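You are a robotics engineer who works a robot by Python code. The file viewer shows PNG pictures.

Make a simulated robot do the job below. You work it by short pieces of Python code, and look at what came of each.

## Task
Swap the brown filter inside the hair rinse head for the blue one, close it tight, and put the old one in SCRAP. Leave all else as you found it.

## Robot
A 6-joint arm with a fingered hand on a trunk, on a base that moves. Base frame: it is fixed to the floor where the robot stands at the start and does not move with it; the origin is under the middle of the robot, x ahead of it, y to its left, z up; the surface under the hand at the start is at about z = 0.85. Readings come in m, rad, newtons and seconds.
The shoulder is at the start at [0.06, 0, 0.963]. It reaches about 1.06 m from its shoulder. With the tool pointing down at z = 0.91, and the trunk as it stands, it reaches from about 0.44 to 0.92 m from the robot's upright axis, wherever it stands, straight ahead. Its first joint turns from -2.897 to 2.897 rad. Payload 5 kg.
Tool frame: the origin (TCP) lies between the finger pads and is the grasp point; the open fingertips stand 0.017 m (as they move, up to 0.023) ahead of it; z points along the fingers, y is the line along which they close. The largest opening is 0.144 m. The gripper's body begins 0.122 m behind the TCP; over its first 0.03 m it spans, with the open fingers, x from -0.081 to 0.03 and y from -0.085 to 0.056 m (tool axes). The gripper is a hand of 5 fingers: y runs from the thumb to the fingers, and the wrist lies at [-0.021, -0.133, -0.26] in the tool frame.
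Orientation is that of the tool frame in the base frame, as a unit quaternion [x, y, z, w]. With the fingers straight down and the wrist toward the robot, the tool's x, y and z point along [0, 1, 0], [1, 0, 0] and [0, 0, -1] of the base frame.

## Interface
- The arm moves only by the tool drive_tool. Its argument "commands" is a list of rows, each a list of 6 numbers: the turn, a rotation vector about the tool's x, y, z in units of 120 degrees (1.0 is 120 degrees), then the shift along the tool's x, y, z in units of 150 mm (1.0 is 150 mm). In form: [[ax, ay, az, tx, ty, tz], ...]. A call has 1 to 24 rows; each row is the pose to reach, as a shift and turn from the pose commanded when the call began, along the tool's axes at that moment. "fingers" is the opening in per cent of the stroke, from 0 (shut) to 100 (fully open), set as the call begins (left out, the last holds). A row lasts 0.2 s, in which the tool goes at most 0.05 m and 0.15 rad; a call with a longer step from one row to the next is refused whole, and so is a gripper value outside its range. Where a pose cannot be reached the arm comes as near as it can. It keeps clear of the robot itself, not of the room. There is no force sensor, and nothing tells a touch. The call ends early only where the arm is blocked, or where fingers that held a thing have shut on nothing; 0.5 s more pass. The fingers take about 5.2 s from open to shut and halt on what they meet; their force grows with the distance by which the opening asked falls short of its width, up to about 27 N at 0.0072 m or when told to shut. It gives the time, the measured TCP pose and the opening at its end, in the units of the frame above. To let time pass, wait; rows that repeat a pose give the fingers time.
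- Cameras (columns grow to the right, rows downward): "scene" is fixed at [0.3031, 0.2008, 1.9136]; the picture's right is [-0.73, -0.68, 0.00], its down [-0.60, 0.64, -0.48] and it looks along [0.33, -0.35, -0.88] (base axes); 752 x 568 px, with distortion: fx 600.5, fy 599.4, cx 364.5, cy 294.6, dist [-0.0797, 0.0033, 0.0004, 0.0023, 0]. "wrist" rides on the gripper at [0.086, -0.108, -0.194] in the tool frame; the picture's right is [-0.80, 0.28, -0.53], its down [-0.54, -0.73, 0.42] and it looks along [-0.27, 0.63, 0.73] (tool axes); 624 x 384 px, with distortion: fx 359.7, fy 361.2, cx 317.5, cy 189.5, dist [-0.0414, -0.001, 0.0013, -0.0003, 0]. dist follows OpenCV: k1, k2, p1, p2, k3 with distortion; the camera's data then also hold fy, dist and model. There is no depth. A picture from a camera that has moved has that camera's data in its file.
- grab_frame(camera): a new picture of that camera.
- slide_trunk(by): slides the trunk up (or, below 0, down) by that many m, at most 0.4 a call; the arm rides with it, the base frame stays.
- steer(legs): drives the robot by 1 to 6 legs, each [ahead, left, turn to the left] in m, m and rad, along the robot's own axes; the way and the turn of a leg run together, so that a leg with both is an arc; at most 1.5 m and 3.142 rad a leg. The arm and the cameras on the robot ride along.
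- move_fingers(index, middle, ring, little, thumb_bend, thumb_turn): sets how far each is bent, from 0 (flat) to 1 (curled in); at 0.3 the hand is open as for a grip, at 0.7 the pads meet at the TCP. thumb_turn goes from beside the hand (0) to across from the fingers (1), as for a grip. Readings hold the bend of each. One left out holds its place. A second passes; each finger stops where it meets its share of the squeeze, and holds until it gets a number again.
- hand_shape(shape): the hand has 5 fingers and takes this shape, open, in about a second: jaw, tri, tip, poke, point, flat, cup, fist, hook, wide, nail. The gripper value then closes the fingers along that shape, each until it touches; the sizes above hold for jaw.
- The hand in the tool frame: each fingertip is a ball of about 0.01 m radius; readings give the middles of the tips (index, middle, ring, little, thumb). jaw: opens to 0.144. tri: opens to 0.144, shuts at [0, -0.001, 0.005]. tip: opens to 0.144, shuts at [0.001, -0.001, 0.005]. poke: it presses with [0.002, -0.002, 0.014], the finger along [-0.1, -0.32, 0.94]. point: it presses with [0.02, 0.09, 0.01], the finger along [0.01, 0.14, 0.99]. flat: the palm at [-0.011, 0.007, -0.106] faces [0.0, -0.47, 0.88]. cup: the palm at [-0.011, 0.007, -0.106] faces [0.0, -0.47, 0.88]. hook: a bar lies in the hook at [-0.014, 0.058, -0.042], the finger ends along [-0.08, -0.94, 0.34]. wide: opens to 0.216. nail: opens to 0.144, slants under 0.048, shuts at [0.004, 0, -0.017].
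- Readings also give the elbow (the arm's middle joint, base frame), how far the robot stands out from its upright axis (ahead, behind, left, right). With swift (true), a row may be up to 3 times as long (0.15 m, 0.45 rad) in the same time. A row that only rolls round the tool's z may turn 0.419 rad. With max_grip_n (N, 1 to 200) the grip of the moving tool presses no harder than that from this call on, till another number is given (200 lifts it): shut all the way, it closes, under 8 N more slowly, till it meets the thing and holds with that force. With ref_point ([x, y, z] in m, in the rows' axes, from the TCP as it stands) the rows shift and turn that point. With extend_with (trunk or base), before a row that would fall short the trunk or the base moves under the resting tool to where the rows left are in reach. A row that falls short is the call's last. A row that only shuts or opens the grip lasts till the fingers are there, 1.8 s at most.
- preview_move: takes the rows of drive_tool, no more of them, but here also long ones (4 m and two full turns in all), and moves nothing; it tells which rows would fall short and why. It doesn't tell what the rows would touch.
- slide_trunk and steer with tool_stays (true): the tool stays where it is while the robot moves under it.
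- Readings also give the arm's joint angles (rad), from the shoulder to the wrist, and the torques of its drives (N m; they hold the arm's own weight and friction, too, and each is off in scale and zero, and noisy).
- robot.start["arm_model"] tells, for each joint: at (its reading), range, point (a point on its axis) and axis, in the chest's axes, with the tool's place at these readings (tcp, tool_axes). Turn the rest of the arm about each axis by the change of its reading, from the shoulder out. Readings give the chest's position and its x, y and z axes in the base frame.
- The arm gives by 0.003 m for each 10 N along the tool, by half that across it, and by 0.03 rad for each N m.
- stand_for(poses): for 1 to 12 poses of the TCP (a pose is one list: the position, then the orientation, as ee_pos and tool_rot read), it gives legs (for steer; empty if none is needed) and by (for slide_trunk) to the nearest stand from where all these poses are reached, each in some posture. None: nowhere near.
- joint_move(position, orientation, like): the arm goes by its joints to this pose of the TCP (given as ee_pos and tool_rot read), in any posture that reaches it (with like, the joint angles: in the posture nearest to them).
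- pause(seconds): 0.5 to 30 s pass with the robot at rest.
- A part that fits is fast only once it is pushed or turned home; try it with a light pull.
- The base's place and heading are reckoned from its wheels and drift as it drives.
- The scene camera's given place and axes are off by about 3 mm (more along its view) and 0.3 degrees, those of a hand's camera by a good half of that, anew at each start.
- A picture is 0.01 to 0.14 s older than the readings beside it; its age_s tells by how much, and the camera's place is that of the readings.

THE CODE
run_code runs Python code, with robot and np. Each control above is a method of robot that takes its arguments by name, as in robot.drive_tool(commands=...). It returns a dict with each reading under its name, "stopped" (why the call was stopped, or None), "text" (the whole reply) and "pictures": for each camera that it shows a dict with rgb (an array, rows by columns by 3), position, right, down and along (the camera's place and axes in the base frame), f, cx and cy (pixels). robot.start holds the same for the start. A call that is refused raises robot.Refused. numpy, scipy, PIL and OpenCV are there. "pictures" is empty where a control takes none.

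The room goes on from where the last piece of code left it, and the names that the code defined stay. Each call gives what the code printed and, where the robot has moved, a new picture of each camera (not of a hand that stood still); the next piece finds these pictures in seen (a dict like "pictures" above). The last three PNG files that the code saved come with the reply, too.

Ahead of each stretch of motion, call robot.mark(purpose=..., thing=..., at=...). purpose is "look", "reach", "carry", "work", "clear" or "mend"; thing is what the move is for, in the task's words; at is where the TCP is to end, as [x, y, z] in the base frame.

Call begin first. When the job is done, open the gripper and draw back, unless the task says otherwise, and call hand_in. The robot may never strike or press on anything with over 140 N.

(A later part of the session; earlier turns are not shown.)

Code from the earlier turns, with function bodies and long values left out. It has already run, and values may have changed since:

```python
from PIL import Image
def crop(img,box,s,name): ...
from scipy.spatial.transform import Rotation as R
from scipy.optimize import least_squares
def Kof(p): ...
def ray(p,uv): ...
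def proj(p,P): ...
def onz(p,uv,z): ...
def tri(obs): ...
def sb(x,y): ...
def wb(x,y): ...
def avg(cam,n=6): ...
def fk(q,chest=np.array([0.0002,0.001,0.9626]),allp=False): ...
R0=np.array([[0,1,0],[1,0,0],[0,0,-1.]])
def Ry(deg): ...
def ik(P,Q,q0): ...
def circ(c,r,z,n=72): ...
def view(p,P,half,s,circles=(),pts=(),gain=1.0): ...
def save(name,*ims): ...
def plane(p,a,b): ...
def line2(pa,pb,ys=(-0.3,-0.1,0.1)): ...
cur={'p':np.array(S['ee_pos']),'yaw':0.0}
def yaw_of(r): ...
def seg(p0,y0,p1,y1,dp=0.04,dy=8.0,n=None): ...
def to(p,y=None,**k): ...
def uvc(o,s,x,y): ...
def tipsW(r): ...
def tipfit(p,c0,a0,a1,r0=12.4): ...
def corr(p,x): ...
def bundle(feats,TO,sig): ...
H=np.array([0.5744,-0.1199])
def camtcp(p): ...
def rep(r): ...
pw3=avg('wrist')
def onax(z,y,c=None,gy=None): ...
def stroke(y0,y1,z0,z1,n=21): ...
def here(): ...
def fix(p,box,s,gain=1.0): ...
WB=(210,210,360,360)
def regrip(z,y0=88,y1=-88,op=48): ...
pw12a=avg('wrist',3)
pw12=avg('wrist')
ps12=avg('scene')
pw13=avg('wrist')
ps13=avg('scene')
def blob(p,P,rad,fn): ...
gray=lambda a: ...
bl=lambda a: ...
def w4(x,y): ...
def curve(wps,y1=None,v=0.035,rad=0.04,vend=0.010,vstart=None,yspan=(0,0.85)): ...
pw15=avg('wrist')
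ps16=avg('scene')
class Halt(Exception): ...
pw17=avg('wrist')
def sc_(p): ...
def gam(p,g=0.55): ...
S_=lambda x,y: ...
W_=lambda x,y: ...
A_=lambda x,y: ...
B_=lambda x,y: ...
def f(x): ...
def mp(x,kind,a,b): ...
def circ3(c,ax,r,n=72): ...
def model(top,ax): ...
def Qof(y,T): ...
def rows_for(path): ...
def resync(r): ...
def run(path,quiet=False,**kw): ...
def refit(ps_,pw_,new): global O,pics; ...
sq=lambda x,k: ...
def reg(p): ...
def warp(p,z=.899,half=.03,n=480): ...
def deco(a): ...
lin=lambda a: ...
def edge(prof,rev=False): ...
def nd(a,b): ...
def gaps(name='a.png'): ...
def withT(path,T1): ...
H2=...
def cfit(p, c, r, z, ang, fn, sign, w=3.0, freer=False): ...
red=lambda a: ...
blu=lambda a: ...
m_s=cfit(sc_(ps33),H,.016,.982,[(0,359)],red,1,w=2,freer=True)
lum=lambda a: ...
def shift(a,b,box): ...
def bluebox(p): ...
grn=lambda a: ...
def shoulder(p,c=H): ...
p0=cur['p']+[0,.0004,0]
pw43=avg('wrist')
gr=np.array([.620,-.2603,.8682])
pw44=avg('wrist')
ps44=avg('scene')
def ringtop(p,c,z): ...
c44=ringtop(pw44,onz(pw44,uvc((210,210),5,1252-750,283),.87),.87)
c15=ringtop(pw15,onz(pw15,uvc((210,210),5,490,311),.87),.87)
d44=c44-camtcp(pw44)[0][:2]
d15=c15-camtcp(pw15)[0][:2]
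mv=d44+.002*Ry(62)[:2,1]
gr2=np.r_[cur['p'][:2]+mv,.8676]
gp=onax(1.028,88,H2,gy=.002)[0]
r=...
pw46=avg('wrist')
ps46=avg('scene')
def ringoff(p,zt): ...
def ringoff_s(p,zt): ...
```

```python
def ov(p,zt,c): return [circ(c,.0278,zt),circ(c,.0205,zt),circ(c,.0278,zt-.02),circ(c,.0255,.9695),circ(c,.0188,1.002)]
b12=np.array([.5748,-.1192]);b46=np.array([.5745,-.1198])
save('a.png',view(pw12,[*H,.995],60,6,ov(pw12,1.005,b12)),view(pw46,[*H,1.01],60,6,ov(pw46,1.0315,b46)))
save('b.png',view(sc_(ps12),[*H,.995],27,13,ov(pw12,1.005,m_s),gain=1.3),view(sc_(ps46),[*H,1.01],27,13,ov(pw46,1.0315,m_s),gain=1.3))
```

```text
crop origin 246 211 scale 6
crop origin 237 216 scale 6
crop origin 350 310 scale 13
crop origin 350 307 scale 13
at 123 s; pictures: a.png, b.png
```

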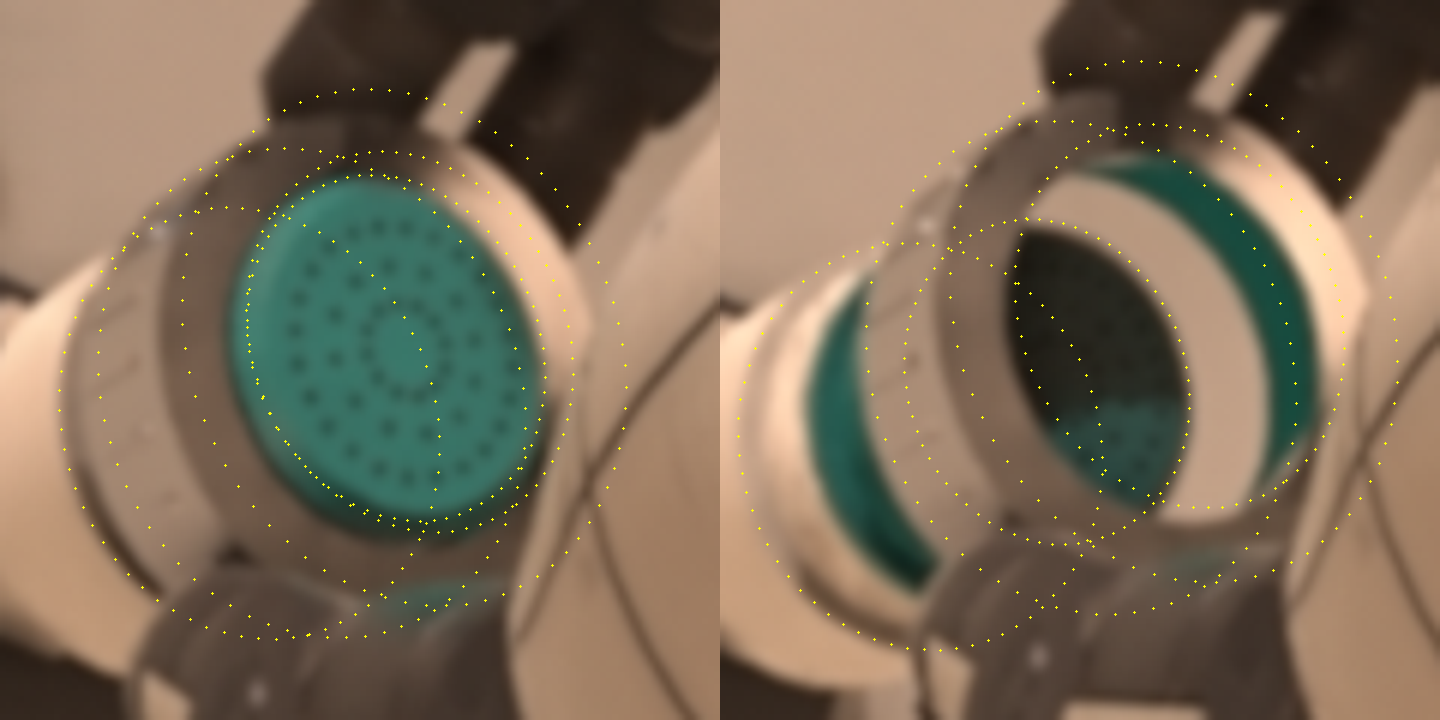

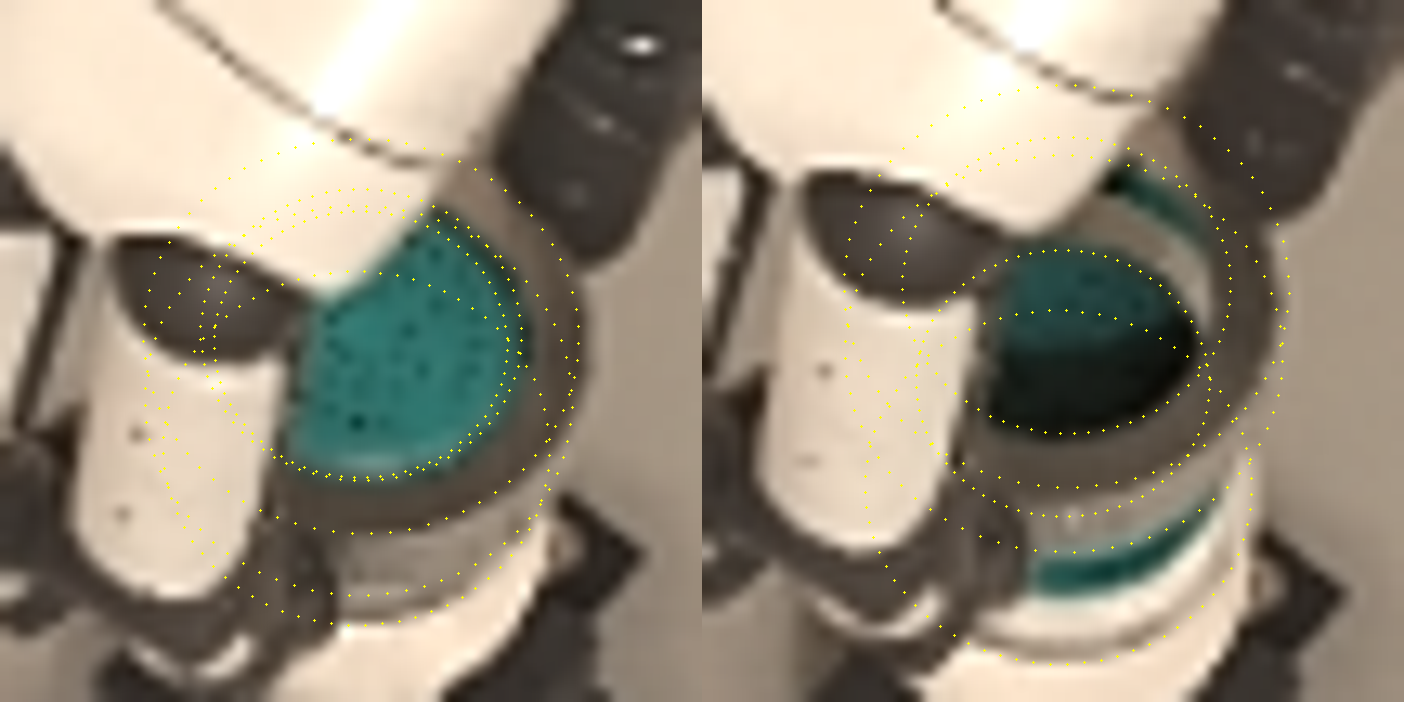

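```python
wo=[uvc((237,216),6,x-720,y) for x,y in[(932,300),(945,215),(1085,92),(1250,127),(1310,178),(1350,245),(950,400),(1000,500)]]
wi=[uvc((237,216),6,x-720,y) for x,y in[(1003,300),(1020,222),(1070,172),(1140,153),(1230,190),(1295,280),(1320,380),(1195,525),(1050,430)]]
so=[uvc((350,307),13,x-702,y) for x,y in[(1277,300),(1258,385),(1200,450),(1130,483),(1060,492)]]
si=[uvc((350,307),13,x-702,y) for x,y in[(1060,440),(1150,408),(1213,300)]]
def g(x):
    o=[]
    for p,b,pts,rr in((pw46,b46,wo,x[3]),(pw46,b46,wi,x[4]),(sc_(ps46),m_s,so,x[3]),(sc_(ps46),m_s,si,x[4])):
        o+=[1000*(np.linalg.norm(onz(p,u,x[2])[:2]-b-x[:2])-rr) for u in pts]
    return o
s=least_squares(g,[0,0,1.031,.0278,.0205],x_scale=.001);print(s.x,np.round(s.fun,1))
print('cap vs mouth, scene',cfit(sc_(ps44),m_s,.0222,.983,[(0,180)],lum,1,w=2)-m_s,'shoulder',cfit(sc_(ps44),m_s,.0255,.9695,[(170,200),(-20,10)],lum,-1,w=2)-m_s)
print('cap vs body, wrist',cfit(pw46,b46,.0215,.983,[(100,215)],lum,1,w=2.5)-b46)
```

```text
[ 0.0016 -0.0003  1.026   0.028   0.0198] [ 0.3  0.5 -0.3  0.1  0.7  0.4  0.   0.2  0.5  0.8  0.4  0.3 -0.4 -1.
  0.   0.5 -0.8 -0.5 -0.1 -0.3 -0.5 -0.7  0.4 -0.3 -0.3]
  fit [ 0.5741 -0.1197] 0.0222 rms mm 0.24 60
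  fit [ 0.5794 -0.1257] 0.0255 rms mm 0.73 21
cap vs mouth, scene [ 0.0003 -0.0001] shoulder [ 0.0056 -0.0061]
  fit [ 0.574  -0.1211] 0.0215 rms mm 0.13 36
cap vs body, wrist [-0.0005 -0.0013]
at 123 s; pictures: none, as the robot has not moved
```

```python
p0=cur['p']+[-.0011,-.0002,0]
robot.mark(purpose='work',thing='ring onto the rinse head',at=[*p0[:2],0.996])
r=run([(np.r_[p0[:2],z],88) for z in(1.023,1.018,1.013,1.008,1.004,1.001)])
pw47=avg('wrist');ps47=avg('scene');r47=r
save('a.png',fix(pw12,WB,5,1.),fix(pw47,WB,5,1.))
save('b.png',view(ps12,[*H,1.0],30,12,gain=1.2),view(ps47,[*H,1.0],30,12,gain=1.2))
```

```text
t 125.1 stop None pos [0.5731, -0.1177, 1.0001] fk [ 0.5729 -0.1187  1.0007] cmd [ 0.5729 -0.1186  1.001 ] 88.0 yaw/tilt [87.94 -0.11 -0.12] fkyaw [87.87 -0.01  0.02] gap 0.0443
  tips [[0.0124, 0.0308, 0.0061], [-0.0116, 0.0315, 0.005], [-0.0006, -0.0375, 0.0043]] bend [0.59, 0.58, 1.0, 1.0, 0.56, 1.0]
  tq [0.48, -34.77, -0.36, -20.12, 1.55, 2.8, 0.01] q [0.445, 0.4, 0.0, 1.295, -0.134, 2.115, -2.7]
crop origin 346 306 scale 12
crop origin 346 306 scale 12
at 125 s; pictures: scene, wrist, a.png, b.png
```

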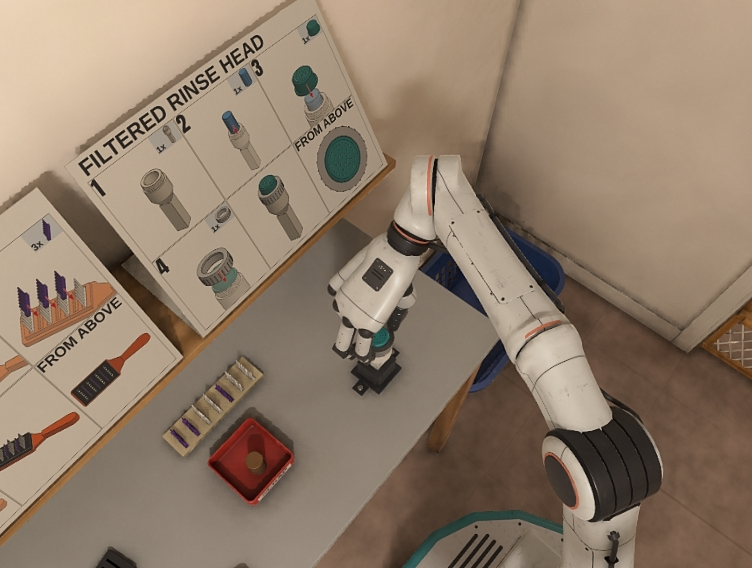

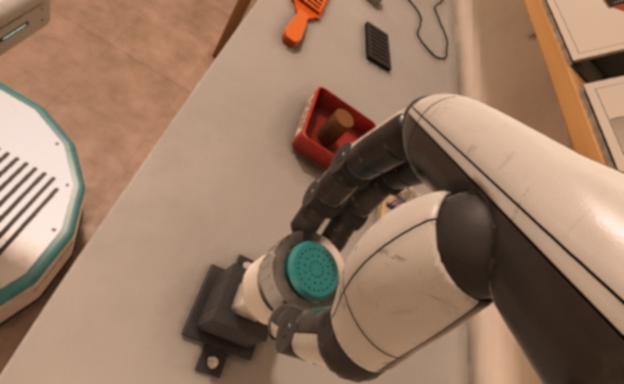

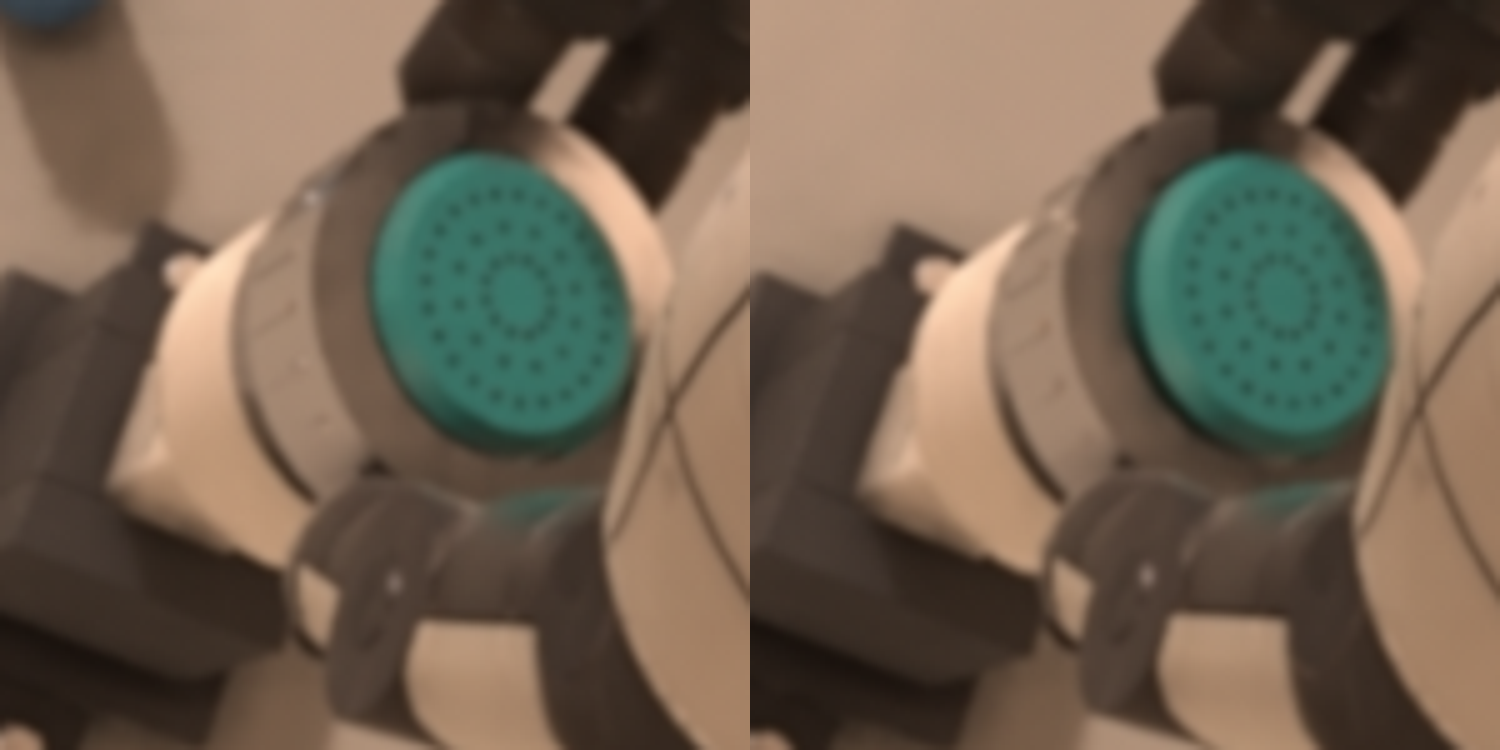

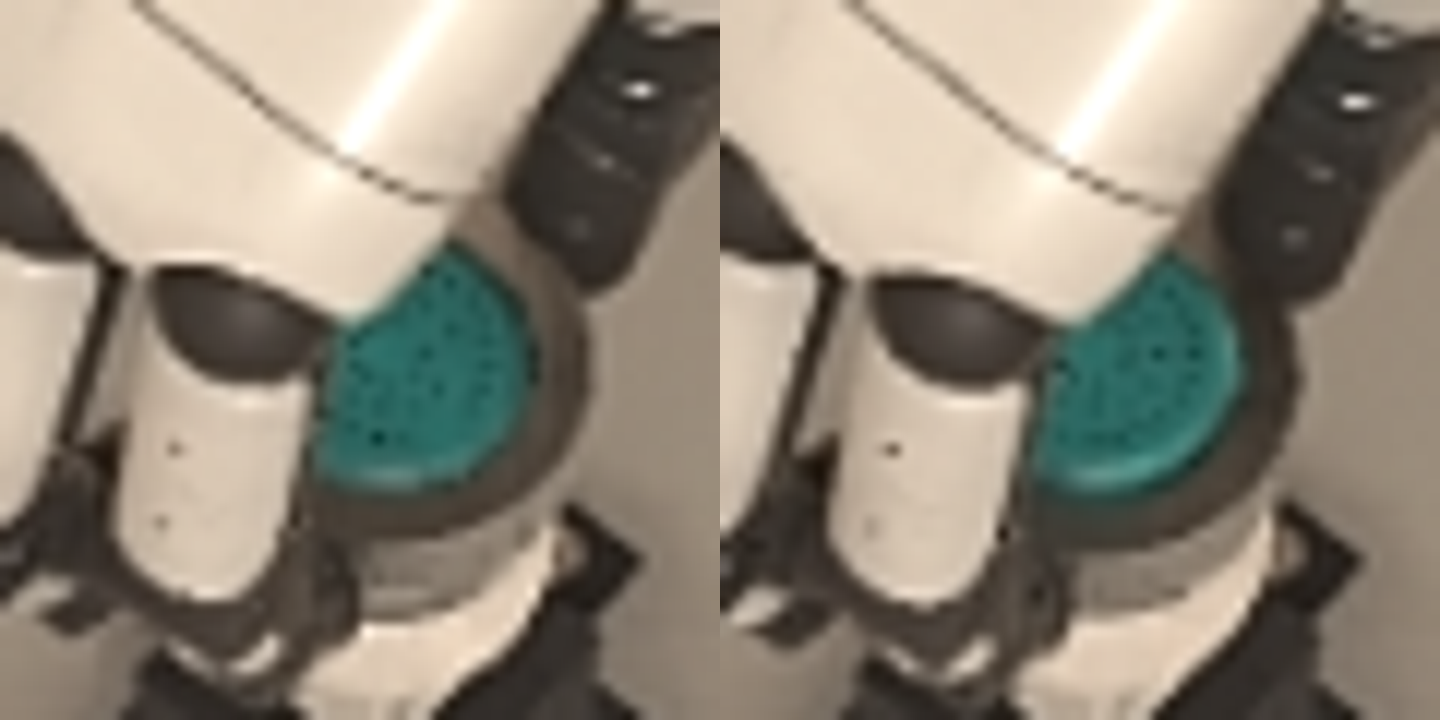

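```python
H=np.array([.5741,-.1199]);GY=.002
r=run([onax(.998,88,H+[-.0005,0]),onax(.995,88,H+[-.0005,0])])
pw48=avg('wrist',4)
robot.mark(purpose='work',thing='ring of the rinse head (screw on)',at=[*H,0.993])
r=run(stroke(88,-88,.995,.993))
pw49=avg('wrist');r49=r
save('a.png',fix(pw47,WB,5,1.),fix(pw48,WB,5,1.))
save('b.png',fix(pw12a,WB,5,1.3),fix(pw49,WB,5,1.3))
```

```text
t 125.7 stop None pos [0.5738, -0.1175, 0.9973] fk [ 0.5732 -0.1178  0.9969] cmd [ 0.5737 -0.1179  0.995 ] 88.0 yaw/tilt [87.94 -0.11 -0.12] fkyaw [87.98 -0.1  -0.05] gap 0.0443
  tips [[0.0124, 0.0308, 0.0061], [-0.0116, 0.0315, 0.005], [0.0011, -0.0372, 0.0034]] bend [0.59, 0.58, 1.0, 1.0, 0.56, 1.0]
  tq [0.0, -31.63, -0.64, -17.67, 1.4, 1.83, -0.07] q [0.443, 0.4, 0.0, 1.304, -0.127, 2.101, -2.698]
t 130.3 stop None pos [0.5745, -0.1205, 0.9949] fk [ 0.5745 -0.1214  0.9959] cmd [ 0.5742 -0.1219  0.993 ] -88.0 yaw/tilt [-87.82  -0.35  -0.22] fkyaw [-87.77  -0.49  -0.31] gap 0.0443
  tips [[0.0124, 0.0308, 0.0061], [-0.013, 0.0324, 0.0047], [-0.0003, -0.0367, 0.0043]] bend [0.59, 0.58, 1.0, 1.0, 0.56, 1.0]
  tq [1.55, -24.81, -0.21, -17.24, -1.11, -0.22, -0.14] q [-0.026, 0.108, 0.0, 1.691, -1.161, 1.646, 1.211]
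at 130 s; pictures: scene, wrist, a.png, b.png
```

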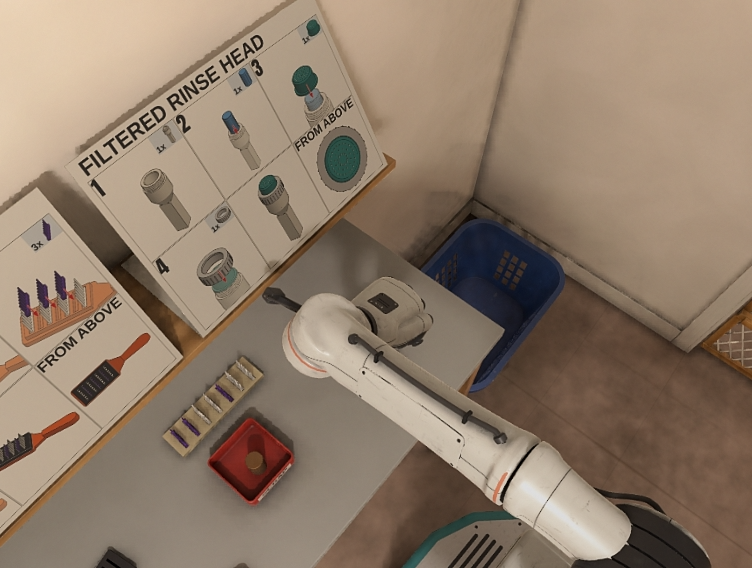

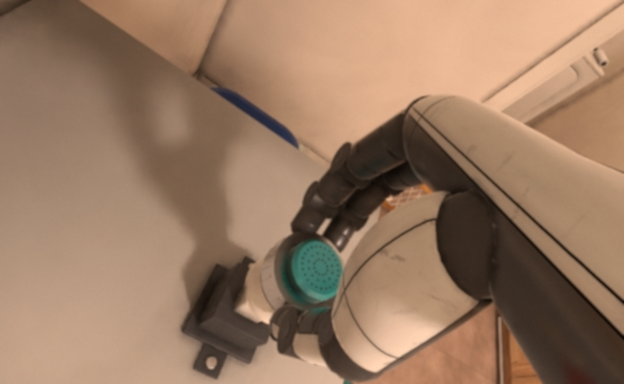

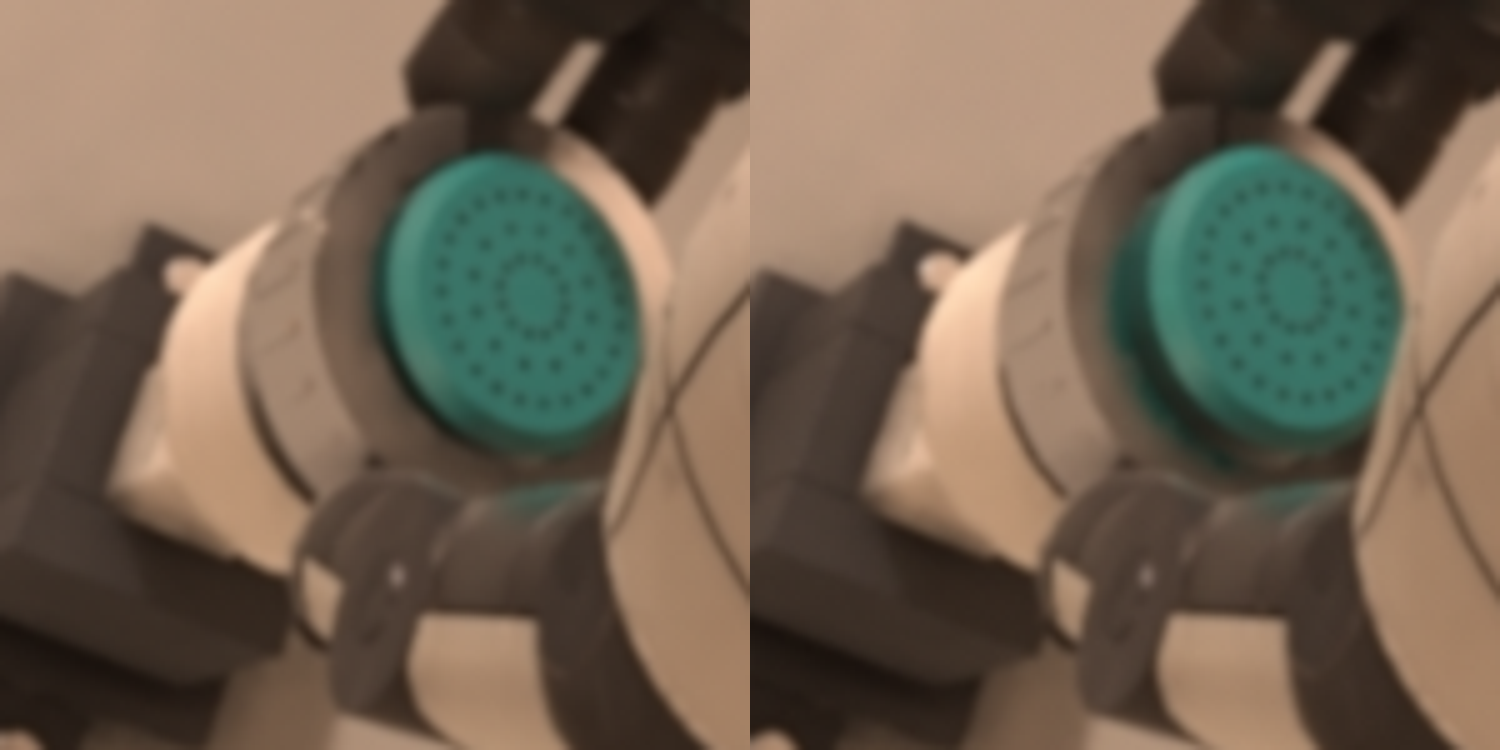

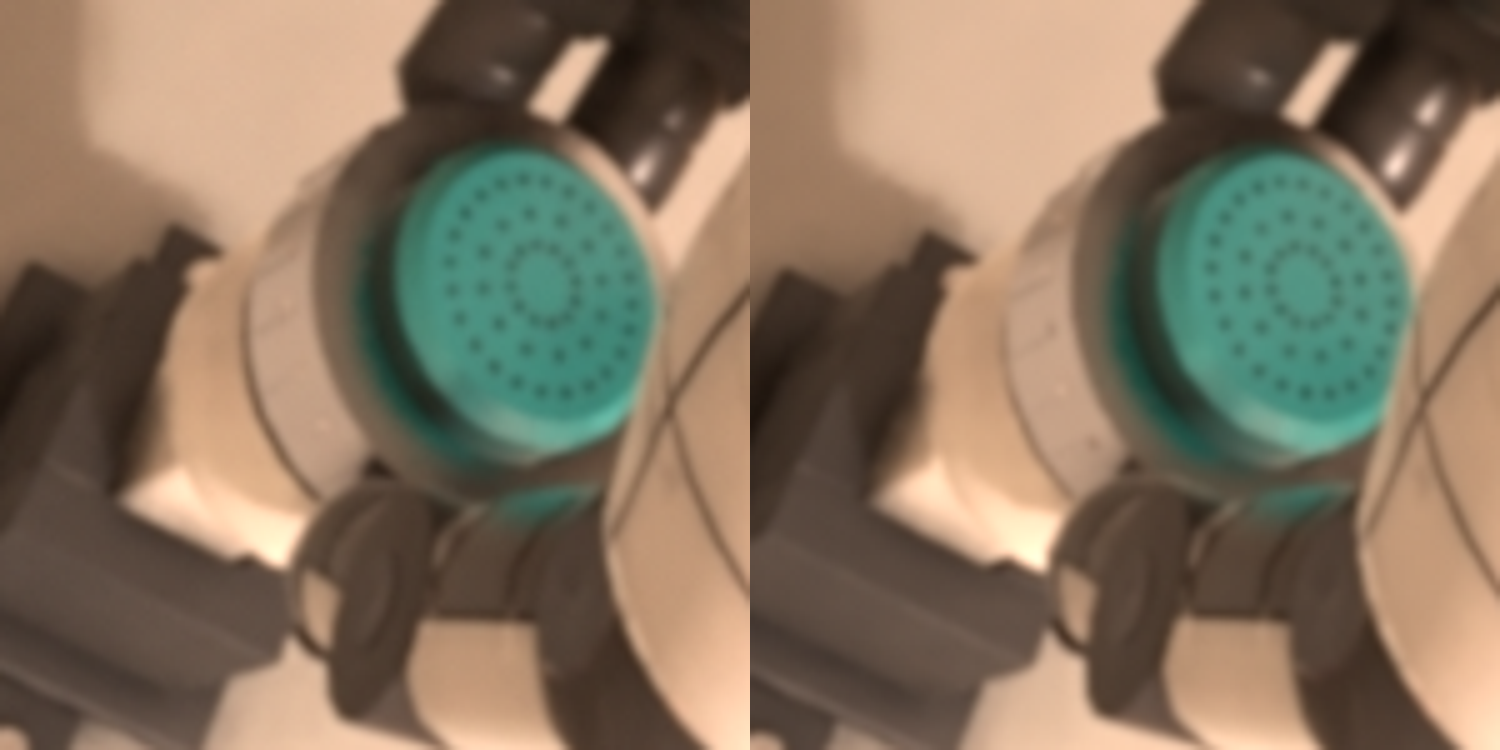

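```python
def half(z,dz=.0017,yend=-88):
    robot.mark(purpose='reach',thing='ring of the rinse head (new grip)',at=[*H,z])
    r=regrip(z,cur['yaw'],88)
    robot.mark(purpose='work',thing='ring of the rinse head (screw on)',at=[*H,z-dz])
    r=run(here(),fingers=0);a=avg('wrist',4)
    r=run(stroke(88,yend,z,z-dz,n=int(np.ceil((88-yend)/8.4))));return r,a,avg('wrist')
r,pw50a,pw50=half(.994)
assert abs(r['joint torques'][6])<.3
r,pw51a,pw51=half(.9923)
save('a.png',fix(pw49,WB,5,1.3),fix(pw50,WB,5,1.3))
save('b.png',fix(pw51,WB,5,1.3),fix(pw3,WB,5,1.3))
```

```text
t 134.6 stop None pos [0.5751, -0.1186, 0.9933] fk [ 0.5738 -0.1184  0.9944] cmd [ 0.5742 -0.1179  0.994 ] 88.0 yaw/tilt [87.94 -0.34 -0.12] fkyaw [87.95 -0.44 -0.27] gap 0.0692
  tips [[0.0125, 0.0449, 0.006], [-0.0129, 0.0439, 0.0058], [-0.0007, -0.0457, 0.0039]] bend [0.51, 0.51, 0.95, 0.96, 0.51, 1.0]
  tq [-0.22, -34.41, 0.02, -18.72, 1.67, 2.46, 0.07] q [0.443, 0.396, 0.0, 1.314, -0.119, 2.084, -2.695]
t 136.3 stop None pos [0.5737, -0.1179, 0.9933] fk [ 0.574  -0.1186  0.9936] cmd [ 0.5742 -0.1179  0.994 ] 88.0 yaw/tilt [87.94  0.   -0.11] fkyaw [87.91 -0.09 -0.29] gap 0.0458
  tips [[0.0129, 0.0324, 0.0064], [-0.0124, 0.0321, 0.0046], [0.0004, -0.036, 0.0035]] bend [0.58, 0.58, 0.99, 1.0, 0.56, 1.0]
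  tq [-0.54, -34.92, -0.28, -20.07, 1.65, 3.04, 0.02] q [0.442, 0.401, 0.0, 1.309, -0.124, 2.089, -2.693]
t 141.0 stop None pos [0.5748, -0.1201, 0.9927] fk [ 0.5731 -0.1211  0.9923] cmd [ 0.5742 -0.1219  0.9923] -88.0 yaw/tilt [-88.05  -0.35  -0.11] fkyaw [-88.13  -0.5    0.  ] gap 0.0454
  tips [[0.0132, 0.0316, 0.0053], [-0.0124, 0.0321, 0.0046], [-0.0008, -0.0359, 0.0036]] bend [0.58, 0.58, 1.0, 1.0, 0.56, 1.0]
  tq [1.33, -27.25, -0.46, -20.39, -1.66, -0.98, 0.0] q [-0.024, 0.108, 0.0, 1.698, -1.154, 1.641, 1.22]
t 145.4 stop None pos [0.5745, -0.1175, 0.9918] fk [ 0.5741 -0.1181  0.9922] cmd [ 0.5742 -0.1179  0.9923] 88.0 yaw/tilt [87.71 -0.11 -0.12] fkyaw [87.62 -0.2   0.1 ] gap 0.0686
  tips [[0.0134, 0.0451, 0.0067], [-0.0126, 0.0455, 0.0059], [0.0001, -0.0462, 0.0042]] bend [0.51, 0.51, 0.95, 0.96, 0.51, 1.0]
  tq [-0.66, -34.31, -0.33, -19.82, 1.5, 2.75, 0.09] q [0.445, 0.4, 0.0, 1.316, -0.113, 2.082, -2.691]
t 147.1 stop None pos [0.5742, -0.1176, 0.9913] fk [ 0.5736 -0.1179  0.9911] cmd [ 0.5742 -0.1179  0.9923] 88.0 yaw/tilt [87.59  0.23  0.  ] fkyaw [87.7   0.16  0.  ] gap 0.0464
  tips [[0.013, 0.0315, 0.0058], [-0.0135, 0.0324, 0.0047], [0.0005, -0.0357, 0.0035]] bend [0.57, 0.58, 0.99, 1.0, 0.56, 1.0]
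  tq [-0.75, -36.44, -0.29, -20.43, 1.77, 3.06, 0.1] q [0.443, 0.403, 0.0, 1.314, -0.119, 2.086, -2.69]
t 152.4 stop None pos [0.5735, -0.1223, 0.9894] fk [ 0.5729 -0.1214  0.9895] cmd [ 0.5742 -0.1219  0.9906] -88.0 yaw/tilt [-87.82  -0.23   0.  ] fkyaw [-87.73  -0.13   0.  ] gap 0.0456
  tips [[0.013, 0.0315, 0.0058], [-0.0112, 0.0316, 0.0053], [0.0005, -0.0357, 0.0035]] bend [0.58, 0.58, 1.0, 1.0, 0.56, 1.0]
  tq [2.17, -28.71, -0.09, -20.89, -1.96, -1.29, 0.05] q [-0.023, 0.11, 0.0, 1.702, -1.152, 1.635, 1.216]
at 152 s; pictures: scene, wrist, a.png, b.png
```

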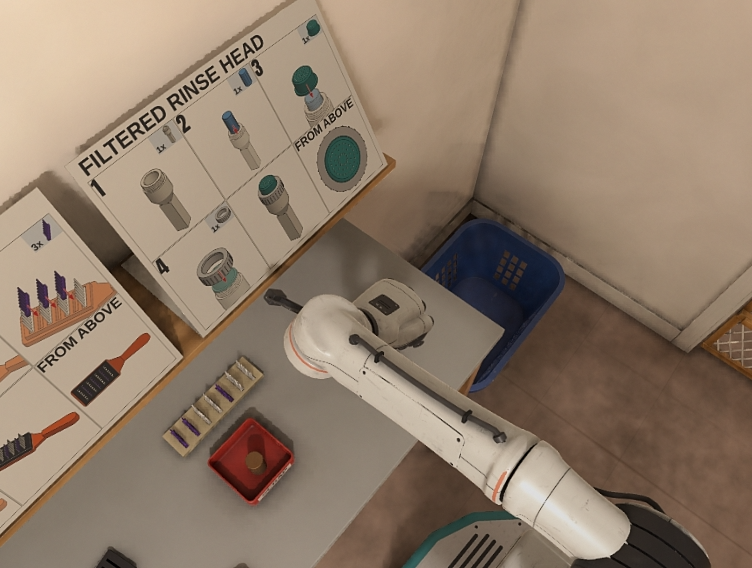

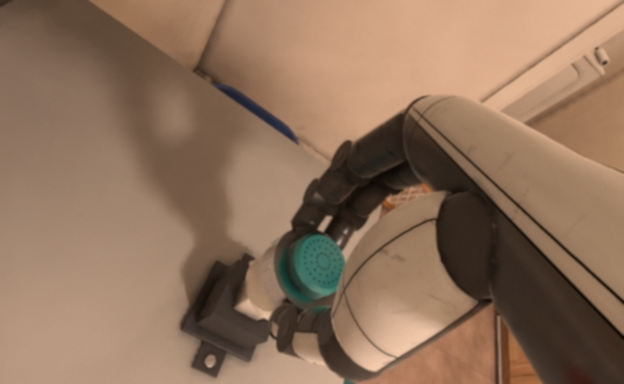

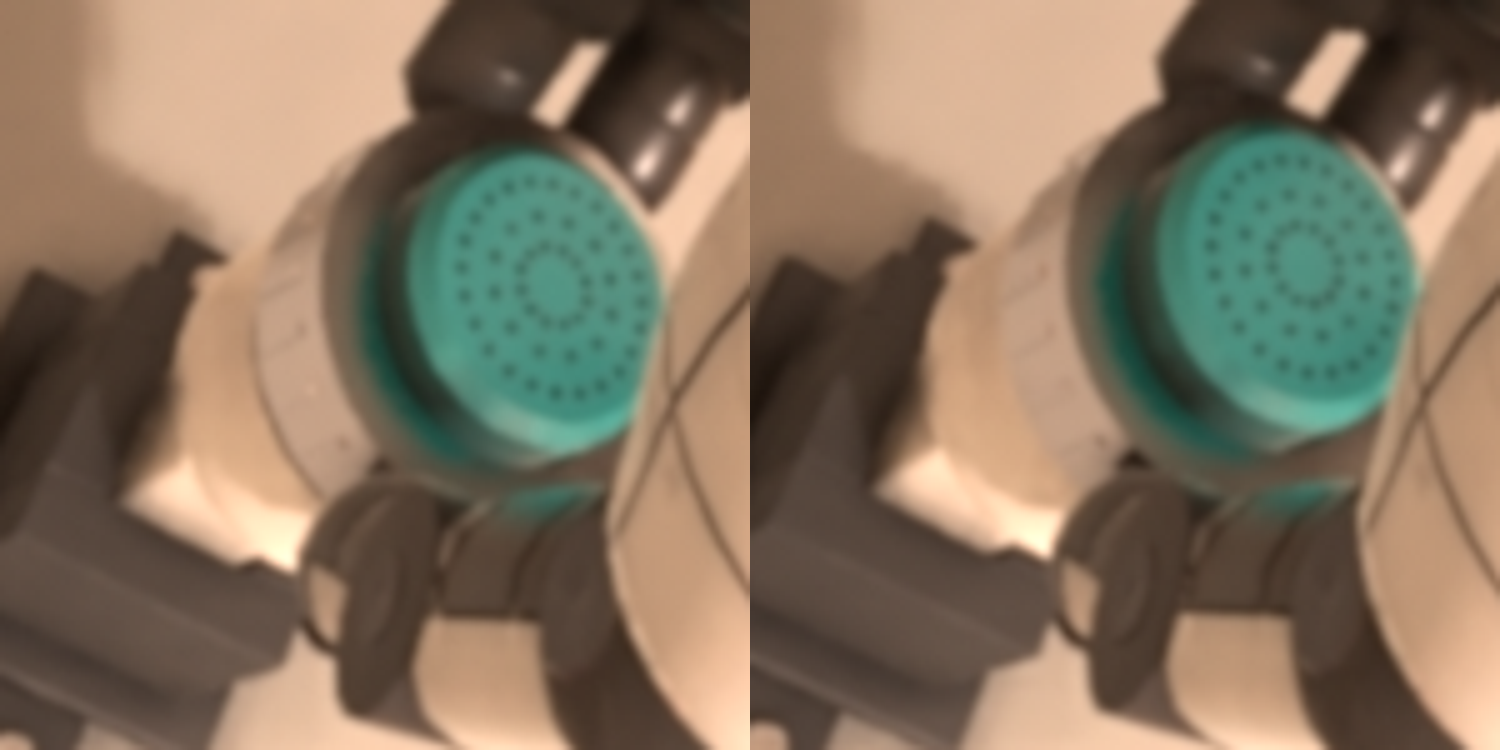

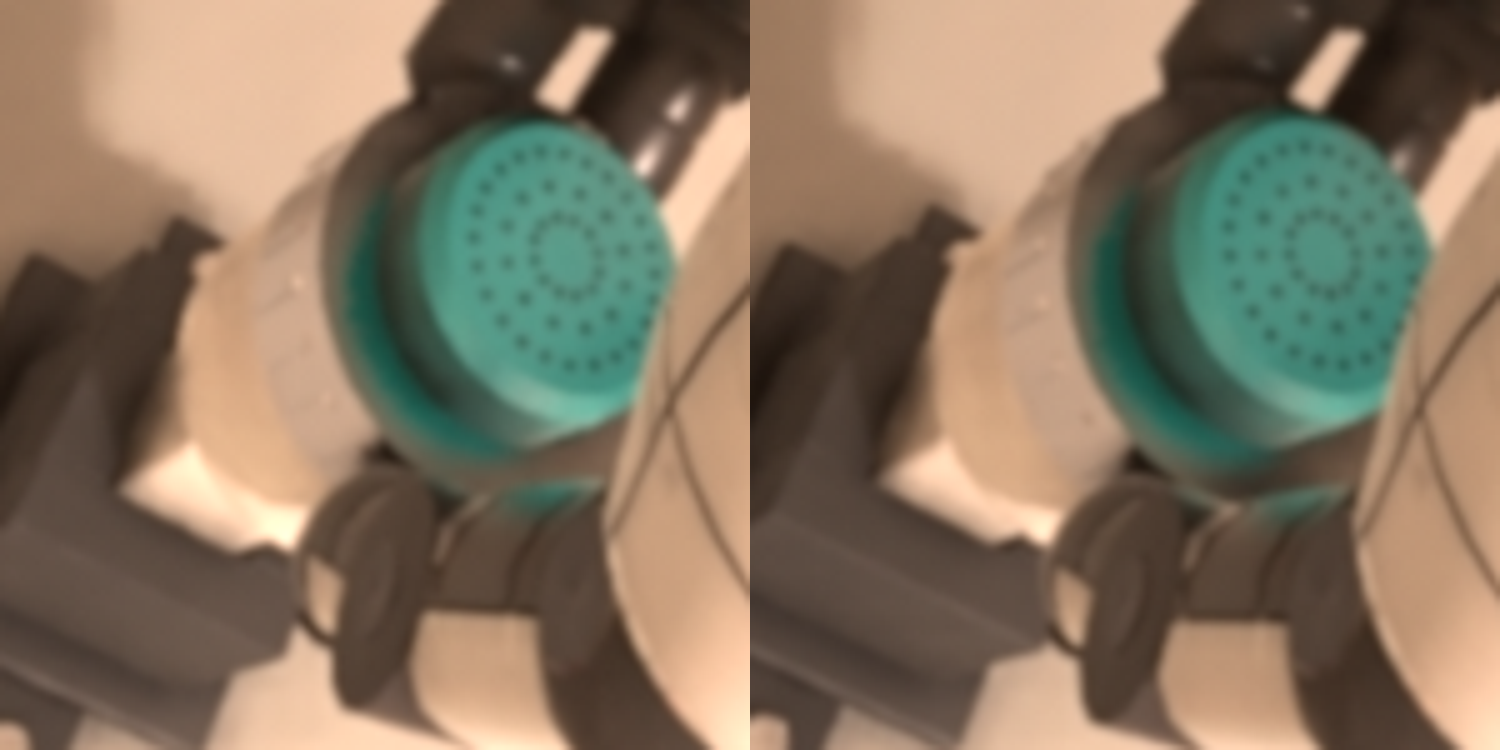

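```python
H=np.array([.5743,-.1197]);GY=.0015
r,pw52a,pw52=half(.9903)
save('a.png',fix(pw52,WB,5,1.3),fix(pw3,WB,5,1.3))
save('b.png',fix(pw52a,WB,5,1.1),fix(pw52,WB,5,1.3))
```

```text
t 157.4 stop None pos [0.5738, -0.1166, 0.9895] fk [ 0.5737 -0.1179  0.99  ] cmd [ 0.5744 -0.1182  0.9903] 88.0 yaw/tilt [88.17  0.23 -0.11] fkyaw [88.11 -0.02 -0.1 ] gap 0.0684
  tips [[0.013, 0.0433, 0.0063], [-0.0123, 0.0447, 0.0067], [-0.0004, -0.0463, 0.0036]] bend [0.51, 0.51, 0.95, 0.96, 0.51, 1.0]
  tq [-0.17, -35.46, -0.39, -19.7, 1.54, 2.54, 0.06] q [0.442, 0.403, 0.0, 1.316, -0.12, 2.084, -2.697]
t 159.1 stop None pos [0.5737, -0.117, 0.9891] fk [ 0.5731 -0.1183  0.9893] cmd [ 0.5744 -0.1182  0.9903] 88.0 yaw/tilt [88.17  0.23 -0.11] fkyaw [88.1   0.05 -0.05] gap 0.0466
  tips [[0.0122, 0.0314, 0.0052], [-0.0122, 0.0318, 0.005], [-0.0005, -0.0365, 0.0039]] bend [0.58, 0.58, 0.99, 1.0, 0.55, 1.0]
  tq [-0.15, -34.93, -0.04, -19.4, 1.53, 2.63, 0.07] q [0.443, 0.403, 0.0, 1.318, -0.12, 2.084, -2.698]
t 163.8 stop None pos [0.5745, -0.1209, 0.9887] fk [ 0.5733 -0.1205  0.9891] cmd [ 0.5744 -0.1212  0.9886] -88.0 yaw/tilt [-87.82  -0.    -0.23] fkyaw [-87.81  -0.07  -0.1 ] gap 0.0464
  tips [[0.0123, 0.0307, 0.0051], [-0.0122, 0.0318, 0.005], [0.0008, -0.0375, 0.0039]] bend [0.58, 0.58, 1.0, 1.0, 0.55, 1.0]
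  tq [0.74, -27.86, -0.11, -19.87, -1.54, -0.54, 0.08] q [-0.026, 0.113, 0.0, 1.7, -1.155, 1.639, 1.218]
at 164 s; pictures: scene, wrist, a.png, b.png
```

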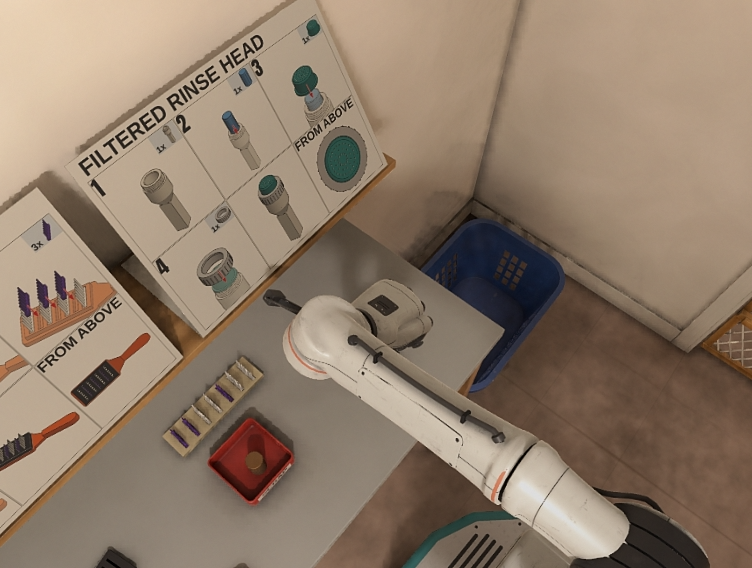

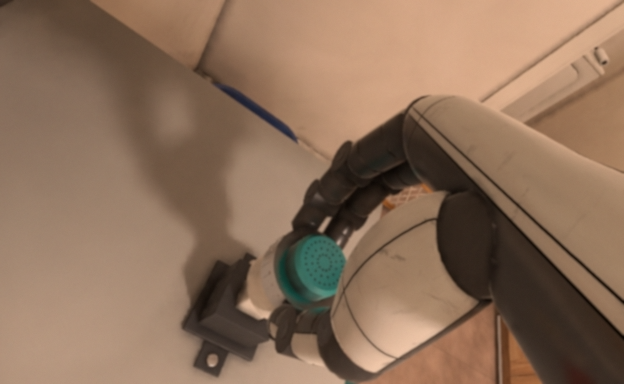

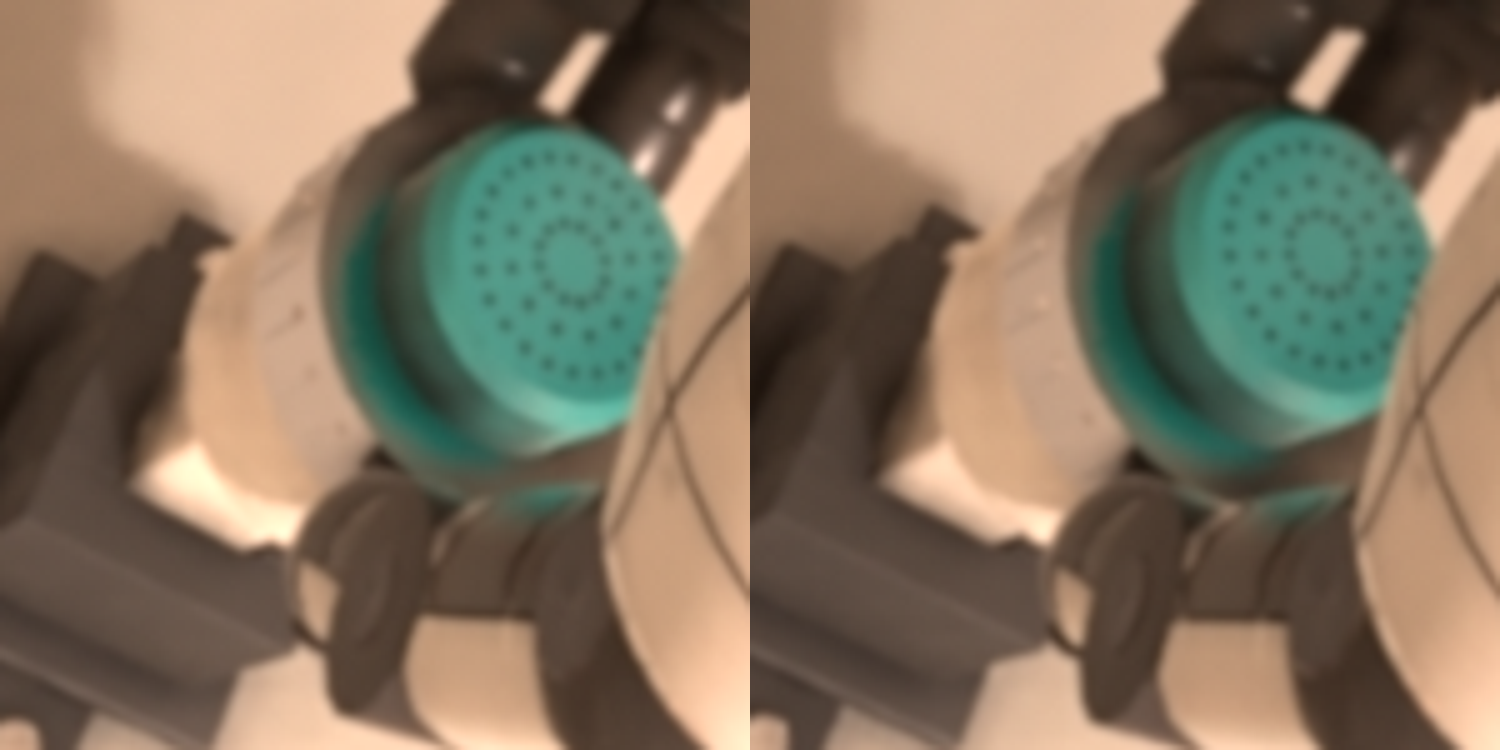

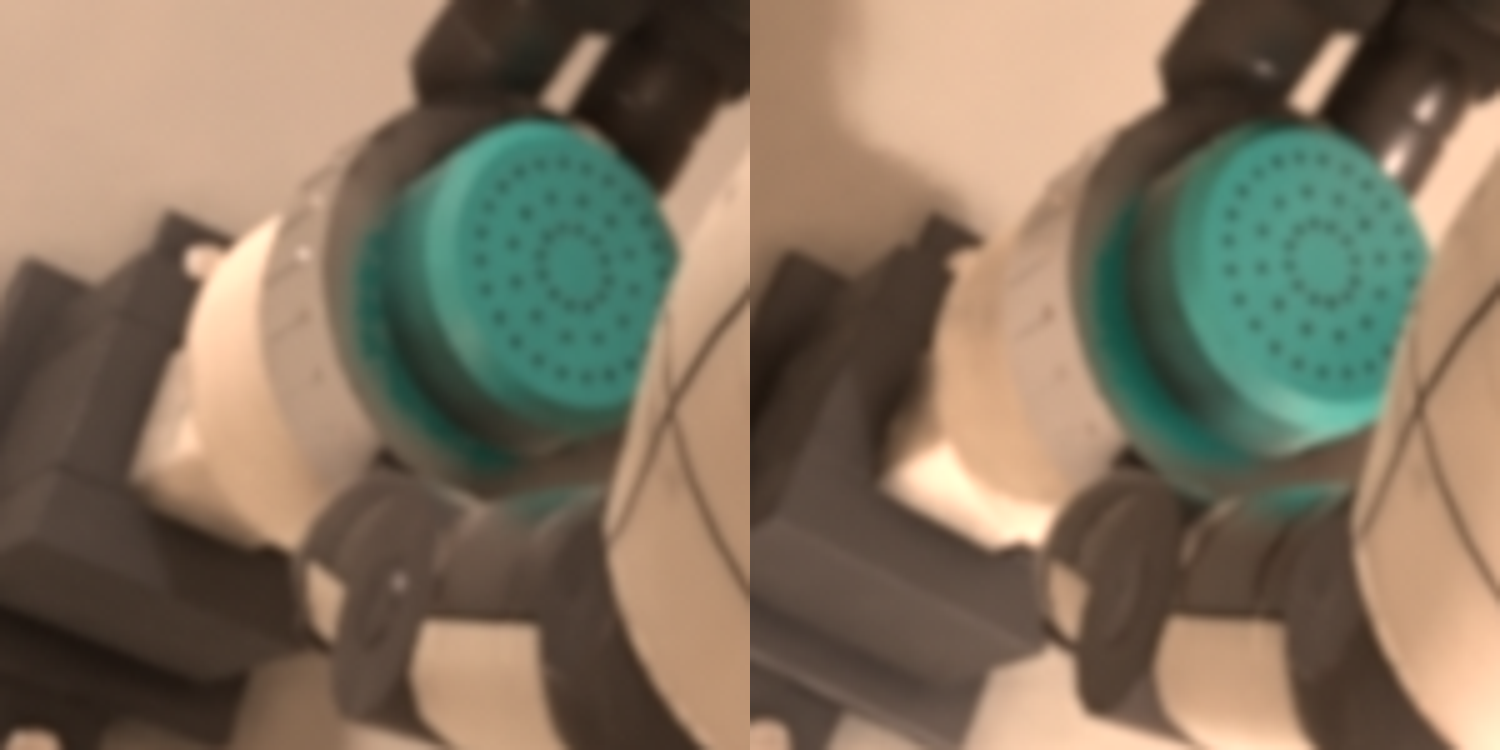

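```python
z=.9883
robot.mark(purpose='reach',thing='ring of the rinse head (new grip)',at=[*H,z])
r=regrip(z,cur['yaw'],88)
robot.mark(purpose='work',thing='ring of the rinse head (tighten)',at=[*H,z-.001])
r=run(here(),fingers=0);seq=[avg('wrist',4)]
y=88
while y>-70:
    y1=y-32;z1=z-.0003
    r=run(stroke(y,y1,z,z1,n=4));y,z=y1,z1;seq.append(avg('wrist',4))
    lag=(yaw_of(r)[0]+R.from_matrix(fk(r['joint angles'])[1]@R0.T).as_euler('zyx',degrees=True)[0])/2-y
    print('>> yaw',y,'lag',round(lag,2),'j7',r['joint torques'][6])
    if lag>0.55 or abs(r['joint torques'][6]-.05)>.22: break
ims=[fix(p,(245,215,345,320),5,1.25) for p in seq];ims+=[ims[0]*0]*(-len(ims)%3)
Image.fromarray(np.vstack([np.hstack(ims[i:i+3]) for i in range(0,len(ims),3)])).save('a.png')
```

```text
t 168.4 stop None pos [0.5738, -0.1186, 0.9882] fk [ 0.574  -0.118   0.9873] cmd [ 0.5744 -0.1182  0.9883] 88.0 yaw/tilt [87.94  0.   -0.  ] fkyaw [87.91 -0.07 -0.02] gap 0.0689
  tips [[0.0122, 0.0437, 0.0063], [-0.0119, 0.0446, 0.0054], [-0.0002, -0.0453, 0.0043]] bend [0.51, 0.51, 0.95, 0.96, 0.51, 1.0]
  tq [0.88, -34.45, -0.17, -19.91, 1.51, 2.85, 0.07] q [0.443, 0.403, 0.0, 1.323, -0.112, 2.073, -2.693]
t 170.3 stop None pos [0.5736, -0.1188, 0.988] fk [ 0.5735 -0.1178  0.9874] cmd [ 0.5744 -0.1182  0.9883] 88.0 yaw/tilt [87.82  0.11  0.  ] fkyaw [87.8   0.09  0.03] gap 0.0461
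  tips [[0.0128, 0.0323, 0.0057], [-0.0105, 0.0323, 0.0052], [0.0, -0.0362, 0.0035]] bend [0.58, 0.58, 0.99, 1.0, 0.56, 1.0]
  tq [-0.48, -35.93, -0.43, -19.61, 1.73, 2.77, 0.09] q [0.443, 0.403, 0.0, 1.323, -0.113, 2.075, -2.691]
t 171.6 stop None pos [0.5736, -0.1176, 0.986] fk [ 0.5729 -0.1183  0.9863] cmd [ 0.5751 -0.1185  0.988 ] 56.0 yaw/tilt [56.28  0.3   0.21] fkyaw [56.12  0.19  0.14] gap 0.0442
  tips [[0.0133, 0.0302, 0.0055], [-0.0123, 0.0335, 0.005], [-0.0042, -0.0367, 0.0038]] bend [0.59, 0.58, 1.0, 1.0, 0.59, 1.0]
  tq [0.36, -30.87, -0.38, -22.36, 2.22, 0.74, 0.25] q [0.485, 0.199, 0.0, 1.6, 0.195, 1.585, -2.093]
>> yaw 56 lag 0.2 j7 0.25
t 172.9 stop None pos [0.5776, -0.1226, 0.9868] fk [ 0.5773 -0.1246  0.9866] cmd [ 0.5757 -0.1191  0.9877] 24.0 yaw/tilt [25.   -0.17 -0.38] fkyaw [25.06 -0.24 -0.5 ] gap 0.0413
  tips [[0.0131, 0.0337, 0.0056], [-0.0145, 0.0265, 0.0053], [-0.0079, -0.0344, 0.0032]] bend [0.57, 0.61, 1.0, 1.0, 0.6, 1.0]
  tq [-3.42, -27.28, -0.25, -19.52, 2.41, 3.69, 1.05] q [0.452, 0.009, 0.0, 1.824, 0.3, 1.117, -1.463]
>> yaw 24 lag 1.03 j7 1.05
at 173 s; pictures: scene, wrist, a.png
```

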